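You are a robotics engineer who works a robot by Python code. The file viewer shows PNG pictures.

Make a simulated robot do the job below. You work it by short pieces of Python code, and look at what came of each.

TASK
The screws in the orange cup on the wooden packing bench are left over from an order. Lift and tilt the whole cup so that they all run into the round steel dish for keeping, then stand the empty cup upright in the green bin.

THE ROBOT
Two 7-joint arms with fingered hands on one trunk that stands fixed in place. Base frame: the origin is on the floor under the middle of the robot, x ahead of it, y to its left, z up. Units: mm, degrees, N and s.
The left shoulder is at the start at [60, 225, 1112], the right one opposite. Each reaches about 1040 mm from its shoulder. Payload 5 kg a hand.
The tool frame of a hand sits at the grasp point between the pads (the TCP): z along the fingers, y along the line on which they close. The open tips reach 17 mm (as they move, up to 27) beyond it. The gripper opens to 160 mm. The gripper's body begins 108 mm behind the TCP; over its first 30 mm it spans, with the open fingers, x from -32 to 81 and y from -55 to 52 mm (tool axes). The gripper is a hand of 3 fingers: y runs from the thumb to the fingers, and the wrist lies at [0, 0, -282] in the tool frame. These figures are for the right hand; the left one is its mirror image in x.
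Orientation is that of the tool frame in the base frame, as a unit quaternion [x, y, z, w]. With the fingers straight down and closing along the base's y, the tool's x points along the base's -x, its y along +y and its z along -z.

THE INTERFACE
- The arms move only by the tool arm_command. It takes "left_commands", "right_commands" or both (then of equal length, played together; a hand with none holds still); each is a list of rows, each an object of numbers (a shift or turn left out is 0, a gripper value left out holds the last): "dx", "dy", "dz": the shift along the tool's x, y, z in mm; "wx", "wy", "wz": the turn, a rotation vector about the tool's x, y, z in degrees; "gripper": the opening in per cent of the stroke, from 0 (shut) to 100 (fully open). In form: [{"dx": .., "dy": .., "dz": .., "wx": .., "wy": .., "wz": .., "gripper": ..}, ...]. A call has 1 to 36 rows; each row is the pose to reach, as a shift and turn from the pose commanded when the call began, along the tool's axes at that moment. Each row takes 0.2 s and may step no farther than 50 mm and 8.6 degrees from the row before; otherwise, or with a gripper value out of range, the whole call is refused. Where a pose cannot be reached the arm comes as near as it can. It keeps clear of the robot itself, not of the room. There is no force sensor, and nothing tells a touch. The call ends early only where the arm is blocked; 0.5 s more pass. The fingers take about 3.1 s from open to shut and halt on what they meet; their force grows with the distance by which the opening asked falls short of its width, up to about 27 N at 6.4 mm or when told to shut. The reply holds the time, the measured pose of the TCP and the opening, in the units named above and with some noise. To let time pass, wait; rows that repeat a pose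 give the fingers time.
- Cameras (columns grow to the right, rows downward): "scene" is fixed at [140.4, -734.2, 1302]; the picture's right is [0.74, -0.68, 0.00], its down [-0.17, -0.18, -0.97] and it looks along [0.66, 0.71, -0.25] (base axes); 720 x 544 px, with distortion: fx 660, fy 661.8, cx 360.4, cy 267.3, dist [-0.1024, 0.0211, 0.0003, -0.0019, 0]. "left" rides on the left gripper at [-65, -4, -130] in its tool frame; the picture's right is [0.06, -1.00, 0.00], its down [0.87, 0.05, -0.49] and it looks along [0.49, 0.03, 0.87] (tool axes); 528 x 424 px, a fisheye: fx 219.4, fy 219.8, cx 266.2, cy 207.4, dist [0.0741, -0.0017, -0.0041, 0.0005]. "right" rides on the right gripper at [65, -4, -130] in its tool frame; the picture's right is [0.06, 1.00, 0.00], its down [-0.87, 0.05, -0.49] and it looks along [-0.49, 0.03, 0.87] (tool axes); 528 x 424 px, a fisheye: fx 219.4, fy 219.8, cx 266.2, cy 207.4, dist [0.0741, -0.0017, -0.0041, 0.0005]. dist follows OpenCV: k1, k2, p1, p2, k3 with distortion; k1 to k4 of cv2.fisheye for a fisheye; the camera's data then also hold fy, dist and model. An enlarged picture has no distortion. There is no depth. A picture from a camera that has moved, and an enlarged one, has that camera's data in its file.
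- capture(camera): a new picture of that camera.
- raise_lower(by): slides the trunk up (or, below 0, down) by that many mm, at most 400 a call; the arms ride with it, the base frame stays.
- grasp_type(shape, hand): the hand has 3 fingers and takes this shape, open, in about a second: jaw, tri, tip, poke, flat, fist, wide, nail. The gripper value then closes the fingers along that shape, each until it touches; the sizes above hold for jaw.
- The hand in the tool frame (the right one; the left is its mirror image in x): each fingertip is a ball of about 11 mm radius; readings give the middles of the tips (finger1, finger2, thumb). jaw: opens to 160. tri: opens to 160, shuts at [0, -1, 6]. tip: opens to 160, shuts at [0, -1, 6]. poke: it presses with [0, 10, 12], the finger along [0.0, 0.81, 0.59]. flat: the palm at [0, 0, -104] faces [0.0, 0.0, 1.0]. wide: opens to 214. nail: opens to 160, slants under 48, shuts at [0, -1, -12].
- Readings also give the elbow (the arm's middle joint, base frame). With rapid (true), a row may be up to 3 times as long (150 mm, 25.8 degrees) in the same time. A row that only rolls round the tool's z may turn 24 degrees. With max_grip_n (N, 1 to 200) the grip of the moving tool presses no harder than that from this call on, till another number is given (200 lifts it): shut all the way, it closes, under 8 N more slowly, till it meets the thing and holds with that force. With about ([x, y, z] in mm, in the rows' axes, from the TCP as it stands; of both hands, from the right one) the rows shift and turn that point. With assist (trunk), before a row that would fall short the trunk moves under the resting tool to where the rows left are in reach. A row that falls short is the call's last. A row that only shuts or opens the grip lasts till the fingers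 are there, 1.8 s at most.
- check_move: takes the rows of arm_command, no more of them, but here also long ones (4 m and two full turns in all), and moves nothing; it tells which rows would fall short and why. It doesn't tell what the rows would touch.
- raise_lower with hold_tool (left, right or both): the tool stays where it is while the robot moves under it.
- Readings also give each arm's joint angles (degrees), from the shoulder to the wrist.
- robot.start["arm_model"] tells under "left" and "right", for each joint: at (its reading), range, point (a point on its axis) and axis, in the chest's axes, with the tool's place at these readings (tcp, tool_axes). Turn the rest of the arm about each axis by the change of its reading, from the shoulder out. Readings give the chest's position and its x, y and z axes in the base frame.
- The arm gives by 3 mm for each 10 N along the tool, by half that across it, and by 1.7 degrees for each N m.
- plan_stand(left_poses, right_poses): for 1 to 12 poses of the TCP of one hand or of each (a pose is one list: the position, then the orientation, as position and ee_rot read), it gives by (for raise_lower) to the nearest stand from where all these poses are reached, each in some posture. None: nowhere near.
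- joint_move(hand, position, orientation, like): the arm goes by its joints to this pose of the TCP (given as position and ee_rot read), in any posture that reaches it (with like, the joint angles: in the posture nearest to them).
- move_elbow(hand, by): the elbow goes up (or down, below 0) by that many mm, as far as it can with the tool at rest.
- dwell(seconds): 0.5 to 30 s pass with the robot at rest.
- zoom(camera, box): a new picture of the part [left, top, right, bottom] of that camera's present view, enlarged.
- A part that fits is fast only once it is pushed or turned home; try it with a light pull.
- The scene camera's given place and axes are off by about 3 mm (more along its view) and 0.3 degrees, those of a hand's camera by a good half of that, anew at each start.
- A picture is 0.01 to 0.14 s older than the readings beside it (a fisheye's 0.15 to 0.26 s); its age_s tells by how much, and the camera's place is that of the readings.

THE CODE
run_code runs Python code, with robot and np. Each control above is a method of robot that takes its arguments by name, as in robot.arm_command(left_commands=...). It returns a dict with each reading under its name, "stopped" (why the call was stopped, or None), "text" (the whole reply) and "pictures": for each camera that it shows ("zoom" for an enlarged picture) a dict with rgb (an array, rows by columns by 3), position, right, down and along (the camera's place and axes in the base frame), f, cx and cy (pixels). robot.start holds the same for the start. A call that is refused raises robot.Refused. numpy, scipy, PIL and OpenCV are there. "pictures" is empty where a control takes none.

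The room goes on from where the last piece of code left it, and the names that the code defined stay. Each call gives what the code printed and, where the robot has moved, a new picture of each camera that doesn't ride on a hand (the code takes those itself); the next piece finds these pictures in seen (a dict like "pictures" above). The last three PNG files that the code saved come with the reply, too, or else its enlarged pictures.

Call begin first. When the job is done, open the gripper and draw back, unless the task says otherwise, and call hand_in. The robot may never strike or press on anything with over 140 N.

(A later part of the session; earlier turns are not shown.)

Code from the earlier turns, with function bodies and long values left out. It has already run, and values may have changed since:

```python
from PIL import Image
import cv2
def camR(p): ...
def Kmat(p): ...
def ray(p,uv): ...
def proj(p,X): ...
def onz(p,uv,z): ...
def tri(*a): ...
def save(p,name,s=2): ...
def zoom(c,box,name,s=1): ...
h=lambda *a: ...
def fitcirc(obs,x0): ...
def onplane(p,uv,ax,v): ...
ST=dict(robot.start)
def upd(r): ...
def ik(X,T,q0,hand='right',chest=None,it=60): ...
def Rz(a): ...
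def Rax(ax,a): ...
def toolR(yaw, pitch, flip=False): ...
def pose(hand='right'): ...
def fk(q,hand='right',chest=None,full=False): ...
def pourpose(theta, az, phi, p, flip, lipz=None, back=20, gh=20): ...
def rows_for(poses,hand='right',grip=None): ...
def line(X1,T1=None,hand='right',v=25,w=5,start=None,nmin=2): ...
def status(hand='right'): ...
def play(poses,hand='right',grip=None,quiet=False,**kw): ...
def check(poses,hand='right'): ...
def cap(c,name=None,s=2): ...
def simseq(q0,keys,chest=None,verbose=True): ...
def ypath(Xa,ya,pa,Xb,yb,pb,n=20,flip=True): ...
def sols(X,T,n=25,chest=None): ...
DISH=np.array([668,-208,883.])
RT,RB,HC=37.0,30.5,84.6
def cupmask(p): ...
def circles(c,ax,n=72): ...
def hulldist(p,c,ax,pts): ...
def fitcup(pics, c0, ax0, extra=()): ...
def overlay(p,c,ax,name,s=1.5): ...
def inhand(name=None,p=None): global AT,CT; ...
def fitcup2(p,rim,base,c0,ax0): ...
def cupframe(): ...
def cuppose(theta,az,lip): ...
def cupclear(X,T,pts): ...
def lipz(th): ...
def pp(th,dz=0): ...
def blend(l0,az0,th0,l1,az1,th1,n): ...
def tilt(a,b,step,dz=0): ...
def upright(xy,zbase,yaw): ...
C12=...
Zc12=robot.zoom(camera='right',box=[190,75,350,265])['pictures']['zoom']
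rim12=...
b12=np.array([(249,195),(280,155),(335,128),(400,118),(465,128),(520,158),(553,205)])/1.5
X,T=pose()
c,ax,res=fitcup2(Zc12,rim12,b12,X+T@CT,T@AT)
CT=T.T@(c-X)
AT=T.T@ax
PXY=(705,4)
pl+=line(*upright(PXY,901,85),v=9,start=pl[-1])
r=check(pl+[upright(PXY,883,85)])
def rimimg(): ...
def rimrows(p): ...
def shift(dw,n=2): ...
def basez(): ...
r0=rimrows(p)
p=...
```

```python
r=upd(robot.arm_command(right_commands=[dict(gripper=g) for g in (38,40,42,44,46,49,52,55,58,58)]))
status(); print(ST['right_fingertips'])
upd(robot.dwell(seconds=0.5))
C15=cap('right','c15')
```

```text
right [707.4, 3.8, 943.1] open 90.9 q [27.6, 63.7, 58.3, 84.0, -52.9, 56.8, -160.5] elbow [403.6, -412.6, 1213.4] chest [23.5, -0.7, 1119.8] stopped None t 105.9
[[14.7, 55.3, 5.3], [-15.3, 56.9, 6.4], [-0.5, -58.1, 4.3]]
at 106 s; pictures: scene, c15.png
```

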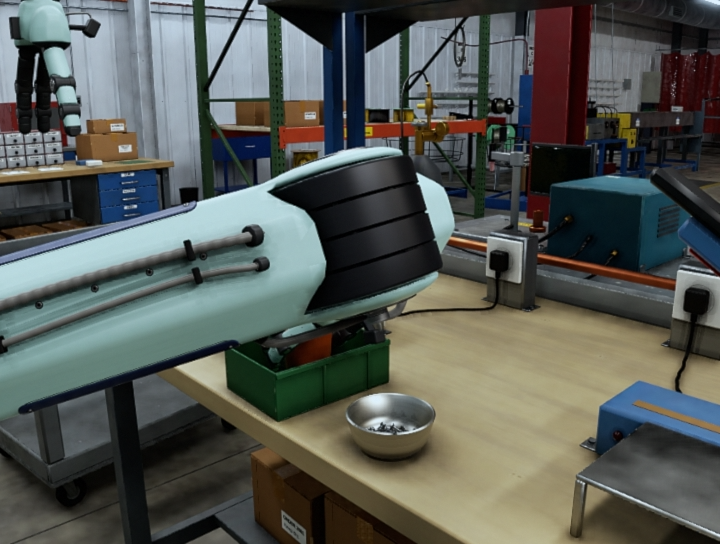

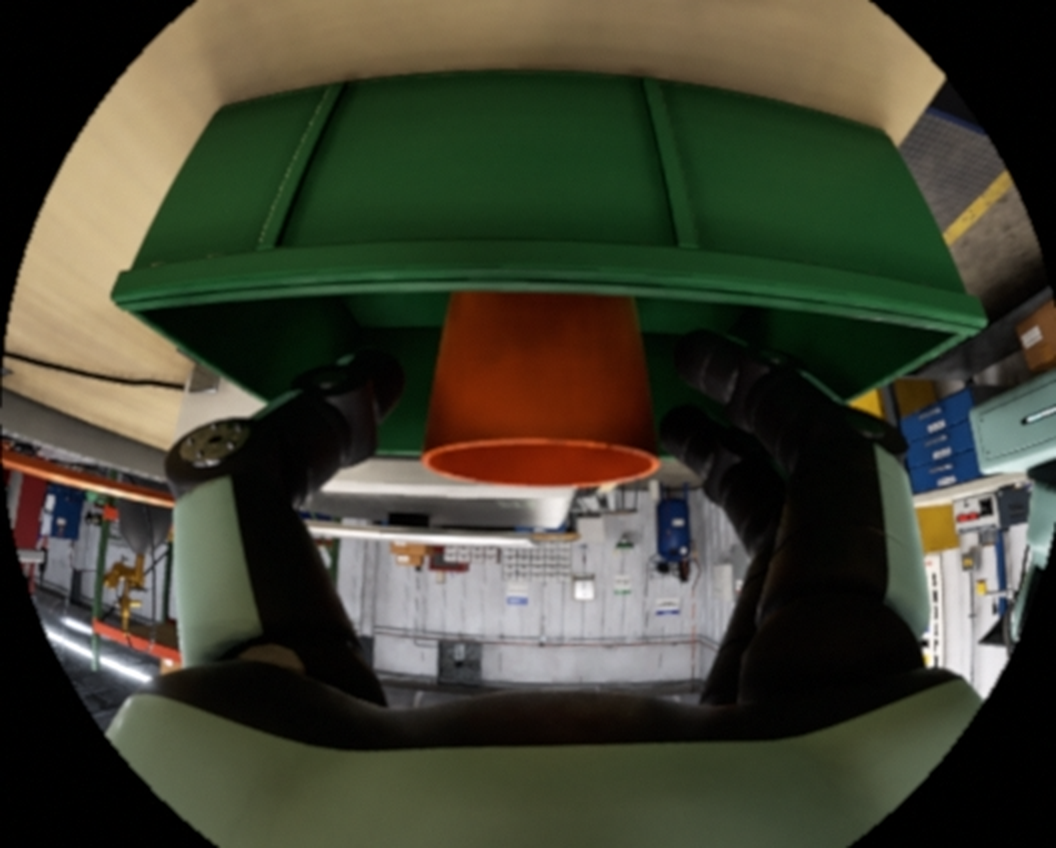

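```python
X,T=pose()
Xa=X+T[:,1]*1.5+np.array([0,0,35])-T[:,2]*25
pl=line(Xa,T,v=8); pl+=line(Xa+[0,-50,110],T,v=20,start=pl[-1])
r=check(pl)
if 'every row' in r['text']:
    play(pl)
    C16=cap('right','c16')
```

```text
every row is in reach
right fingertips at the last pose, as now bent (base frame): [[647.0, -66.0, 1092.0], [649.0, -44.0, 1113.0], [762.0, -66.0, 1103.0]]
right [704.3, -65.9, 1107.9] open 90.9 q [30.1, 50.7, 65.3, 77.0, -48.8, 77.0, -169.1] elbow [354.5, -431.1, 1297.2] chest [23.8, 1.2, 1117.5] stopped None t 110.4
  err [-0.5 -2.9  1.4] 0.09
at 110 s; pictures: scene, c16.png
```

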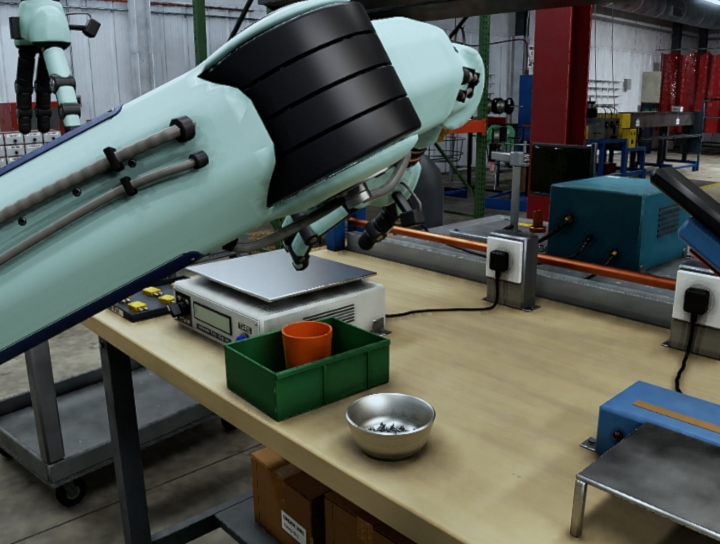

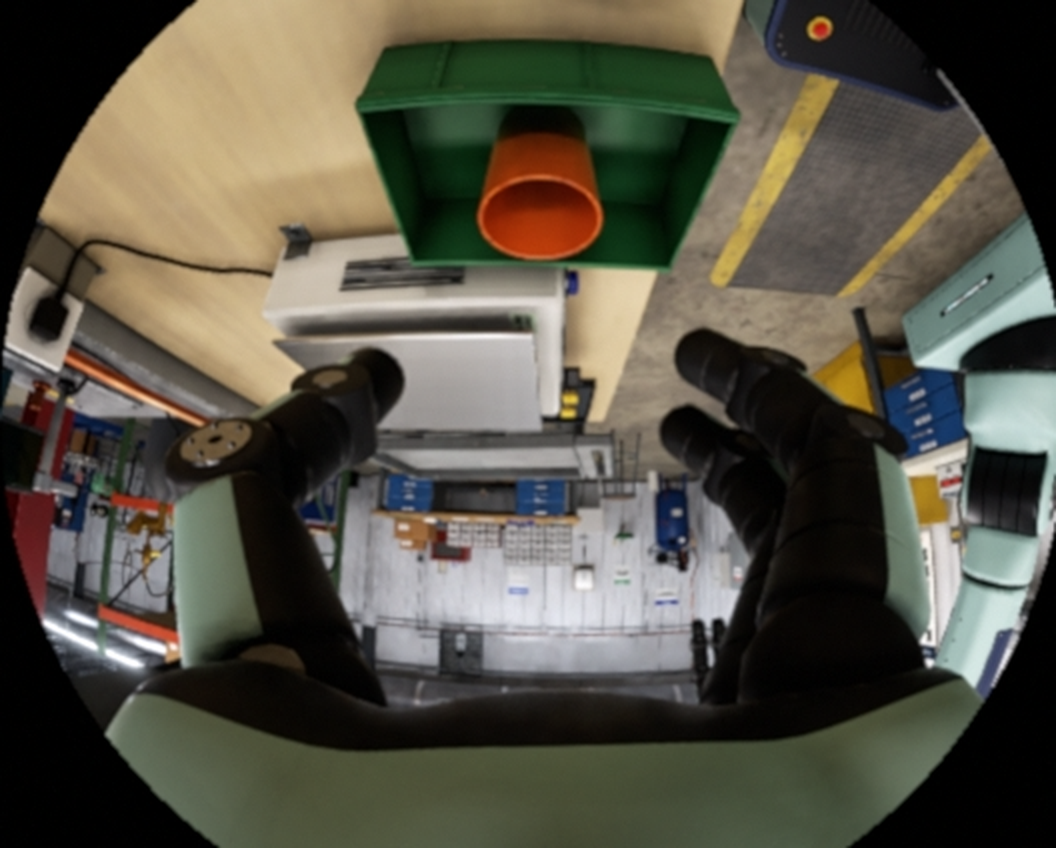

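```python
pl=line([700,-215,1140],toolR(-10,88,False),v=25,w=5)
r=check(pl)
if 'every row' in r['text']:
    play(pl,grip=100)
    upd(robot.dwell(seconds=0.5))
    C17=cap('right','c17')
    u,v=proj(C17,DISH+[0,0,20]); print(u,v)
    Zd=zoom('right',[int(u-48),int(v-48),int(u+48),int(v+48)],'zd',1.5)
    Zw=zoom('right',[int(u-120),0,int(u+120),240],'zw',2)
```

```text
every row is in reach
right fingertips at the last pose, as now bent (base frame): [[694.0, -155.0, 1131.0], [724.0, -160.0, 1133.0], [689.0, -270.0, 1134.0]]
right [698.5, -211.6, 1137.6] open 159.9 q [3.8, 36.0, 27.8, 65.7, -69.4, 105.1, -89.8] elbow [322.2, -326.9, 1400.4] chest [24.0, -0.2, 1116.0] stopped None t 116.3
  err [-1.5  3.4 -2.4] 0.22
266.3877100254152 109.14740256558888
at 117 s; pictures: scene, c17.png, zd.png, zw.png
```

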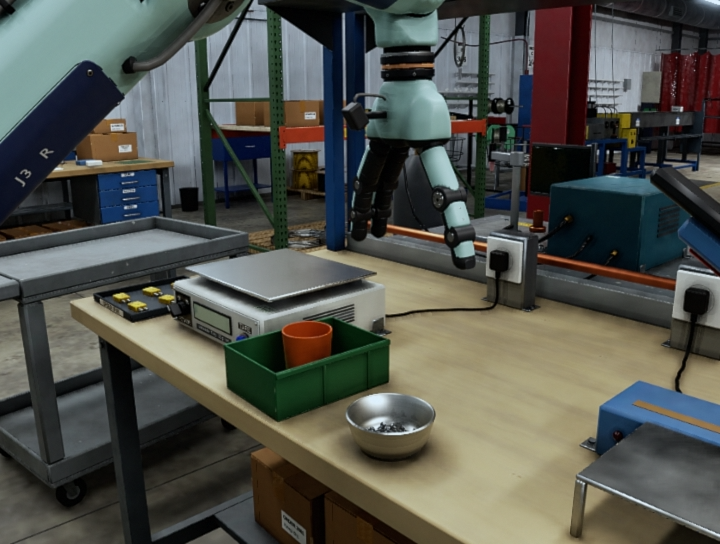

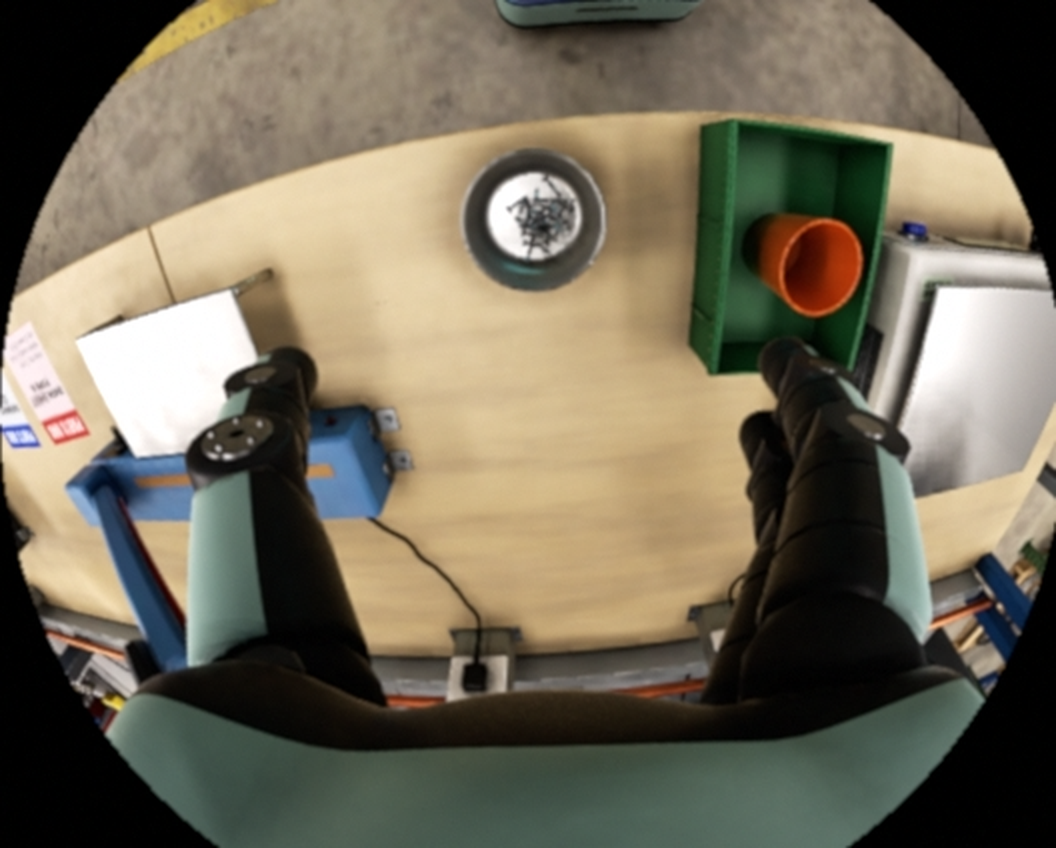

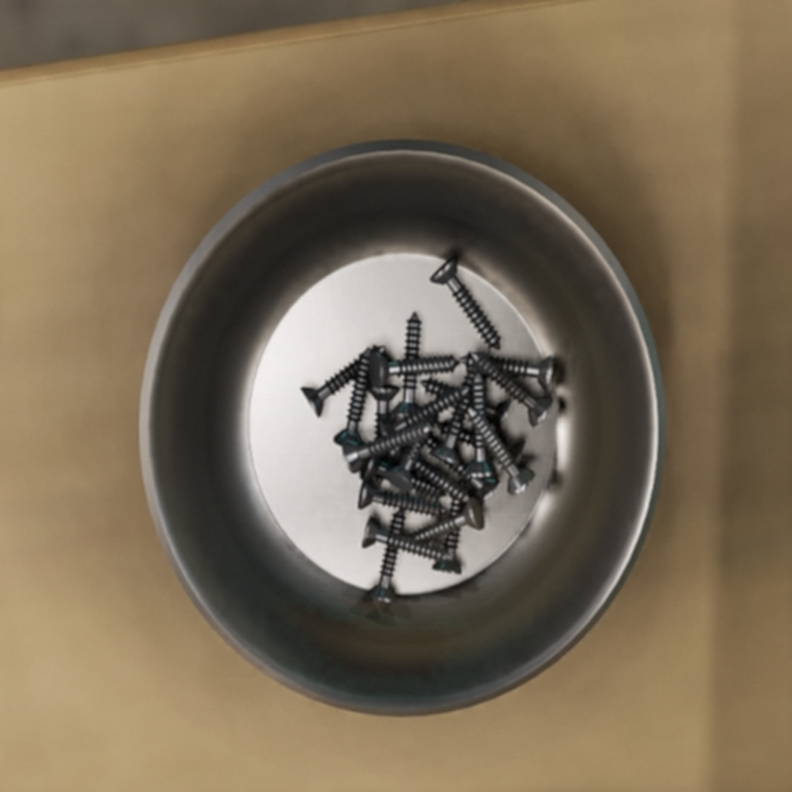

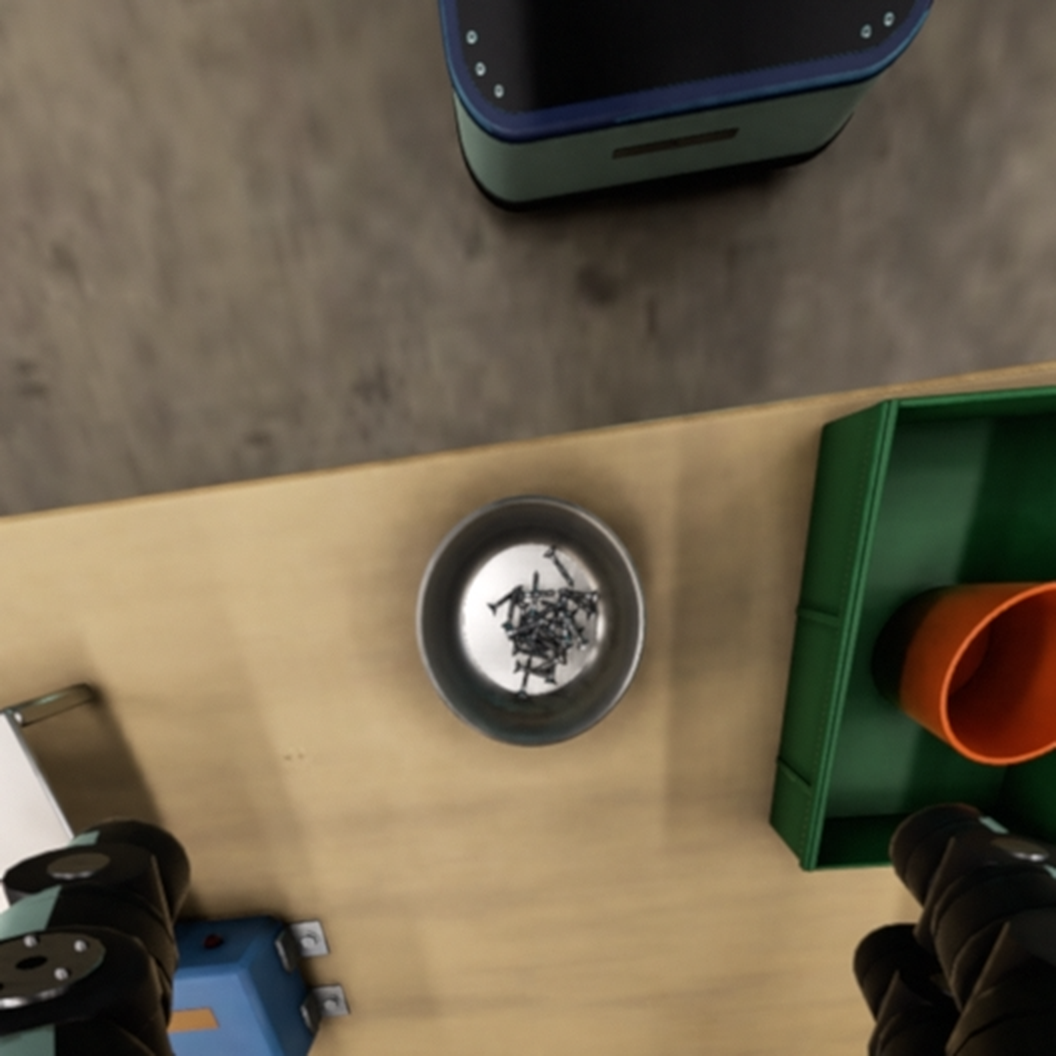

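```python
pl=line([520,-375,1245],toolR(0,90,False),v=30)
r=check(pl)
if 'every row' in r['text']: play(pl)
pl=line([640,15,1200],hand='left',v=30)
r=check(pl,'left')
if 'every row' in r['text']:
    play(pl,'left')
    upd(robot.dwell(seconds=0.5))
    L2=cap('left','l2')
    u,v=proj(L2,[705,4,930]); print(u,v)
    Zl=zoom('left',[int(u-60),max(0,int(v-75)),int(u+60),int(v+65)],'zl',1.5)
    Image.fromarray((255*(Zl['rgb']/255.)**0.6).astype(np.uint8)).resize((Zl['rgb'].shape[1]*2,Zl['rgb'].shape[0]*2),Image.LANCZOS).save('zl.png')
```

```text
every row is in reach
right fingertips at the last pose, as now bent (base frame): [[505.0, -286.0, 1239.0], [535.0, -285.0, 1239.0], [520.0, -468.0, 1239.0]]
right [520.2, -376.6, 1244.9] open 159.9 q [21.8, 5.7, 24.5, 83.0, -58.5, 111.2, -124.1] elbow [137.7, -371.7, 1478.9] chest [24.1, -0.4, 1116.0] stopped None t 120.3
  err [ 0.2 -1.6 -0.1] 0.28
every row is in reach
left fingertips at the last pose, as now bent (base frame): [[656.0, 104.0, 1195.0], [626.0, 104.0, 1195.0], [640.0, -79.0, 1196.0]]
left [640.6, 14.1, 1201.1] open 160.1 q [-35.2, 39.5, -8.8, 57.2, -49.2, 112.4, 81.3] elbow [298.5, 174.2, 1435.3] chest [24.3, -0.5, 1116.0] stopped None t 124.6
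  err [ 0.6 -0.9  1.1] 0.11
268.58942419707444 91.68618161475528
at 125 s; pictures: scene, l2.png, zl.png
```

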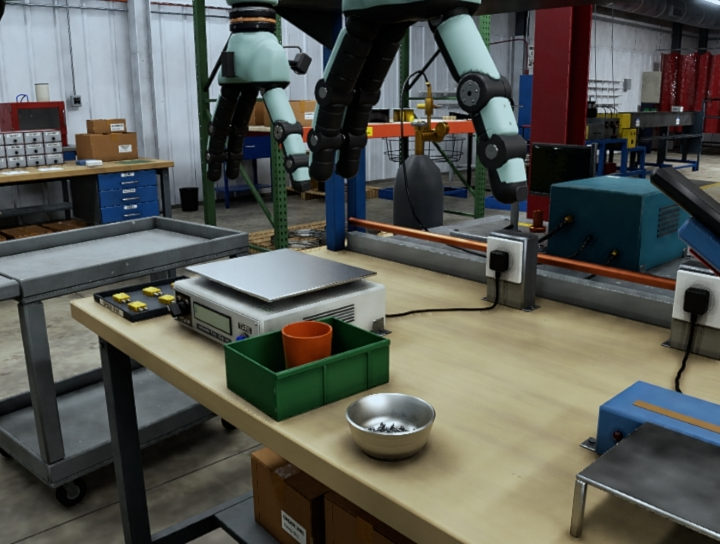

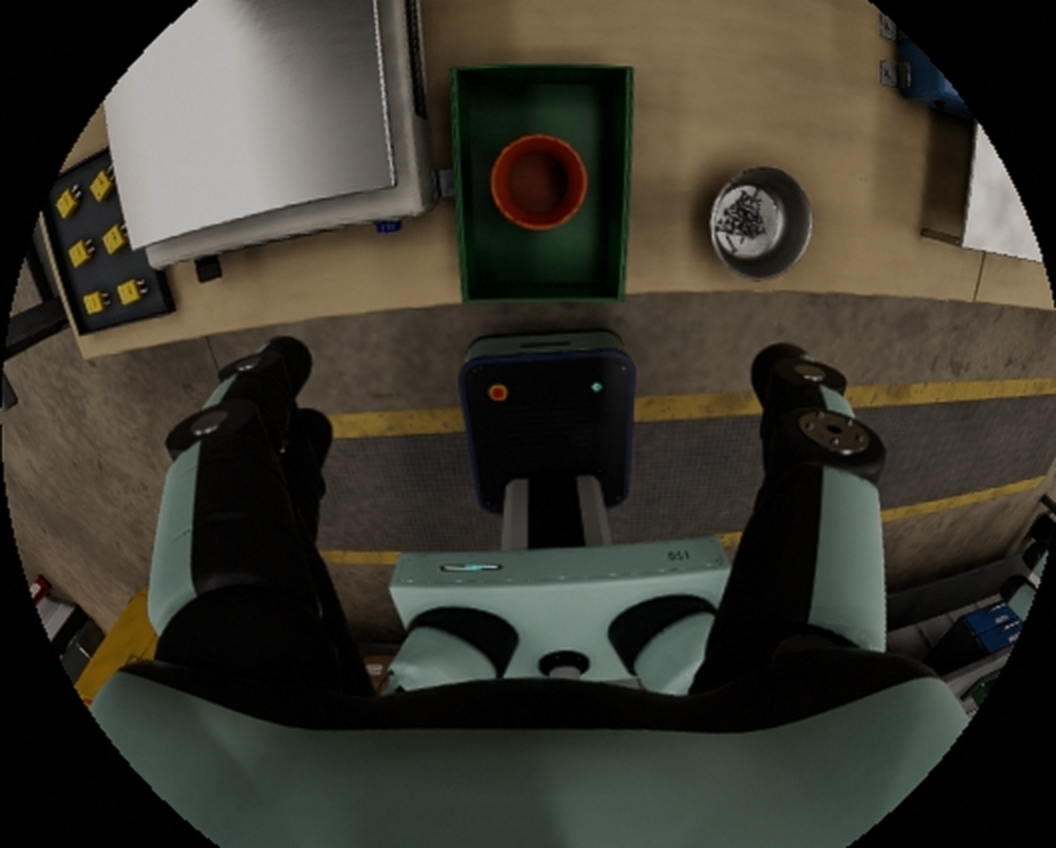

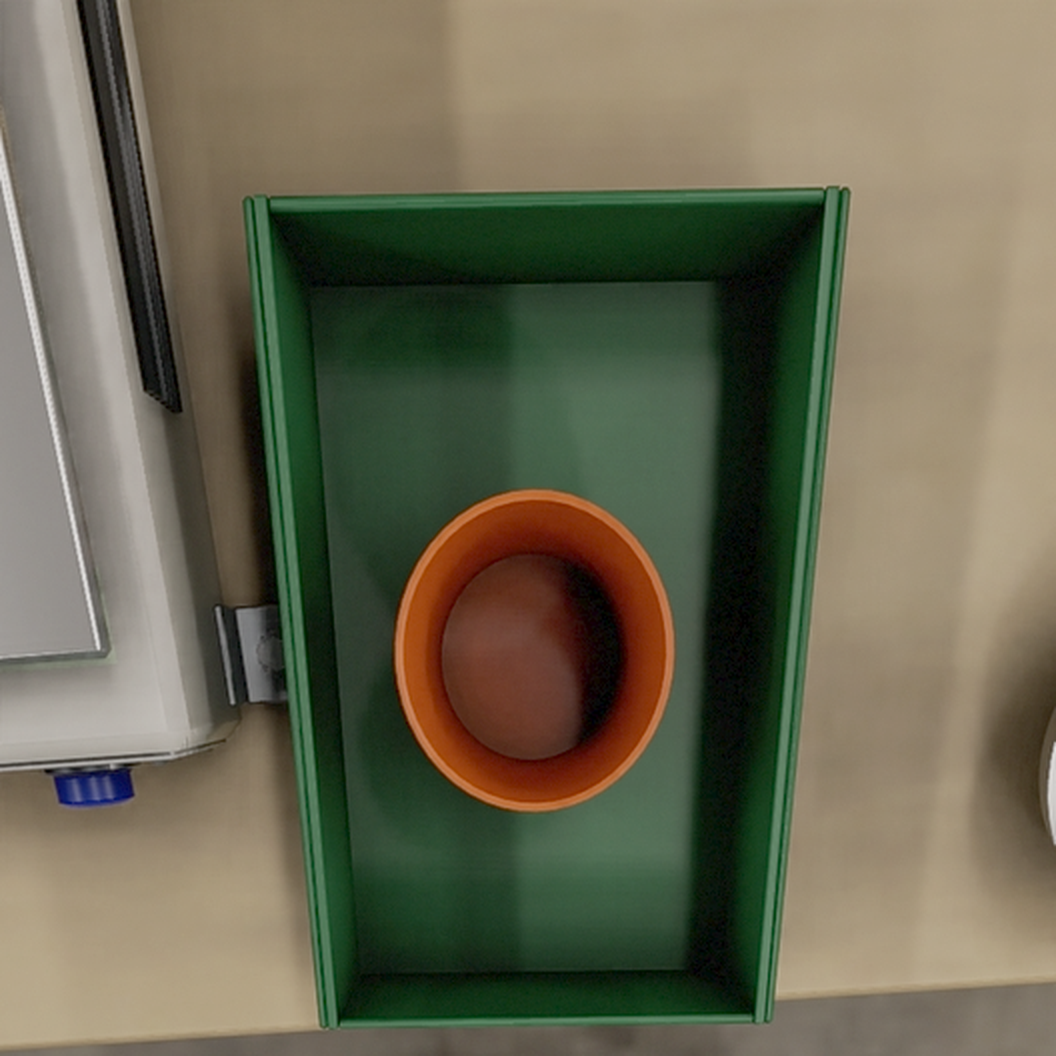

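```python
play(line([520,150,1240],hand='left',v=30),'left')
upd(robot.dwell(seconds=1))
Zf=zoom('scene',[200,290,640,500],'zf',1.7)
```

```text
left [519.7, 147.5, 1239.9] open 160.1 q [-34.9, 12.3, -10.2, 87.3, -50.4, 107.0, 82.1] elbow [165.6, 297.9, 1493.2] chest [24.0, -0.4, 1116.0] stopped None t 127.9
  err [-0.3 -2.5 -0.1] 0.11
at 129 s; pictures: scene, zf.png
```

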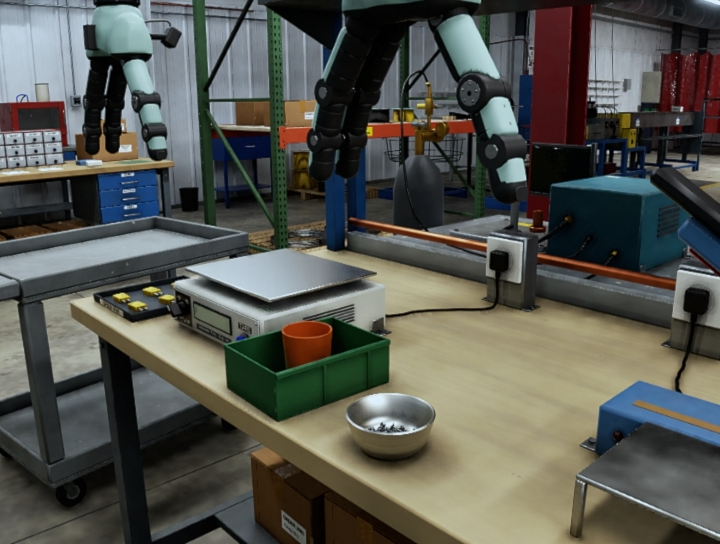

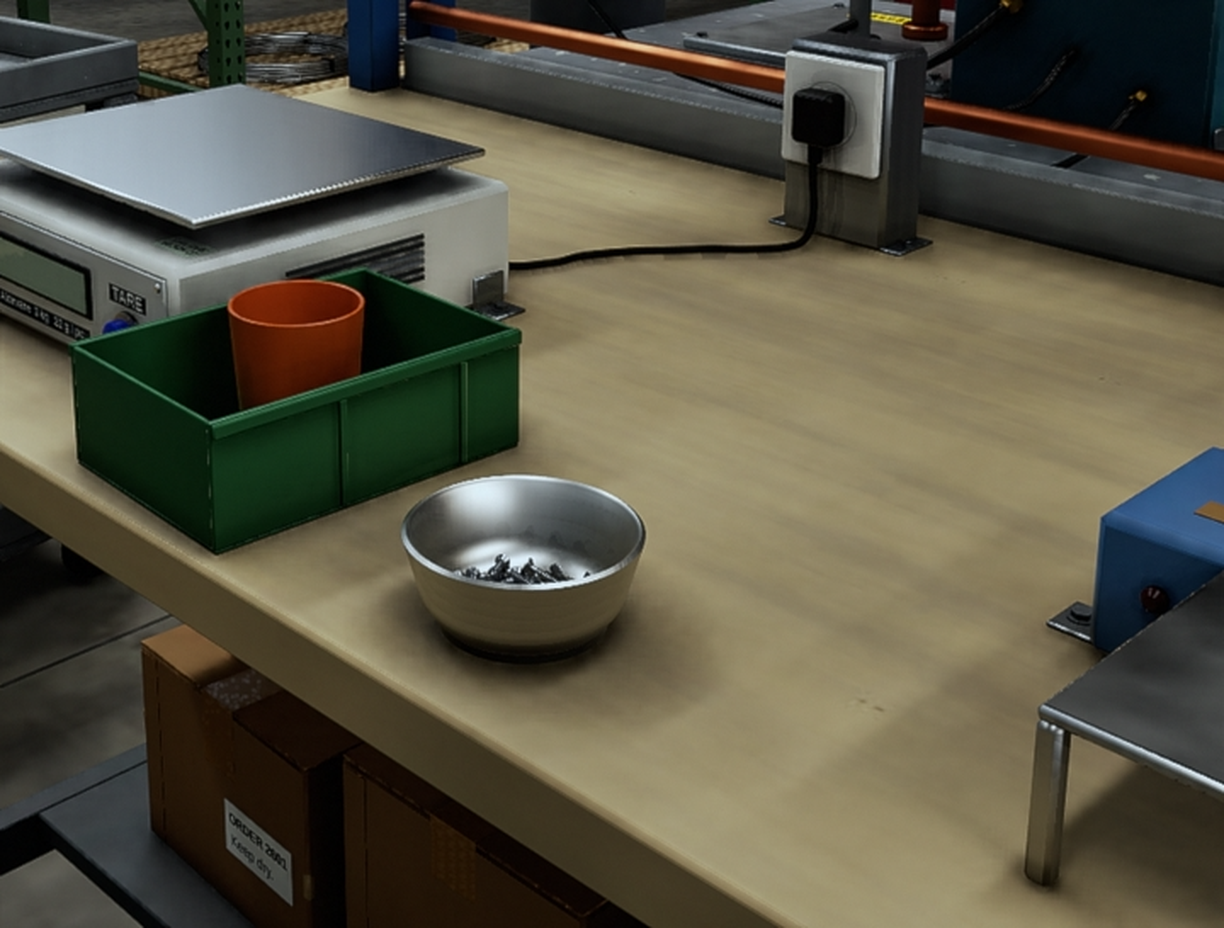

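Request:
hand_in()

```text
Handed in.
```

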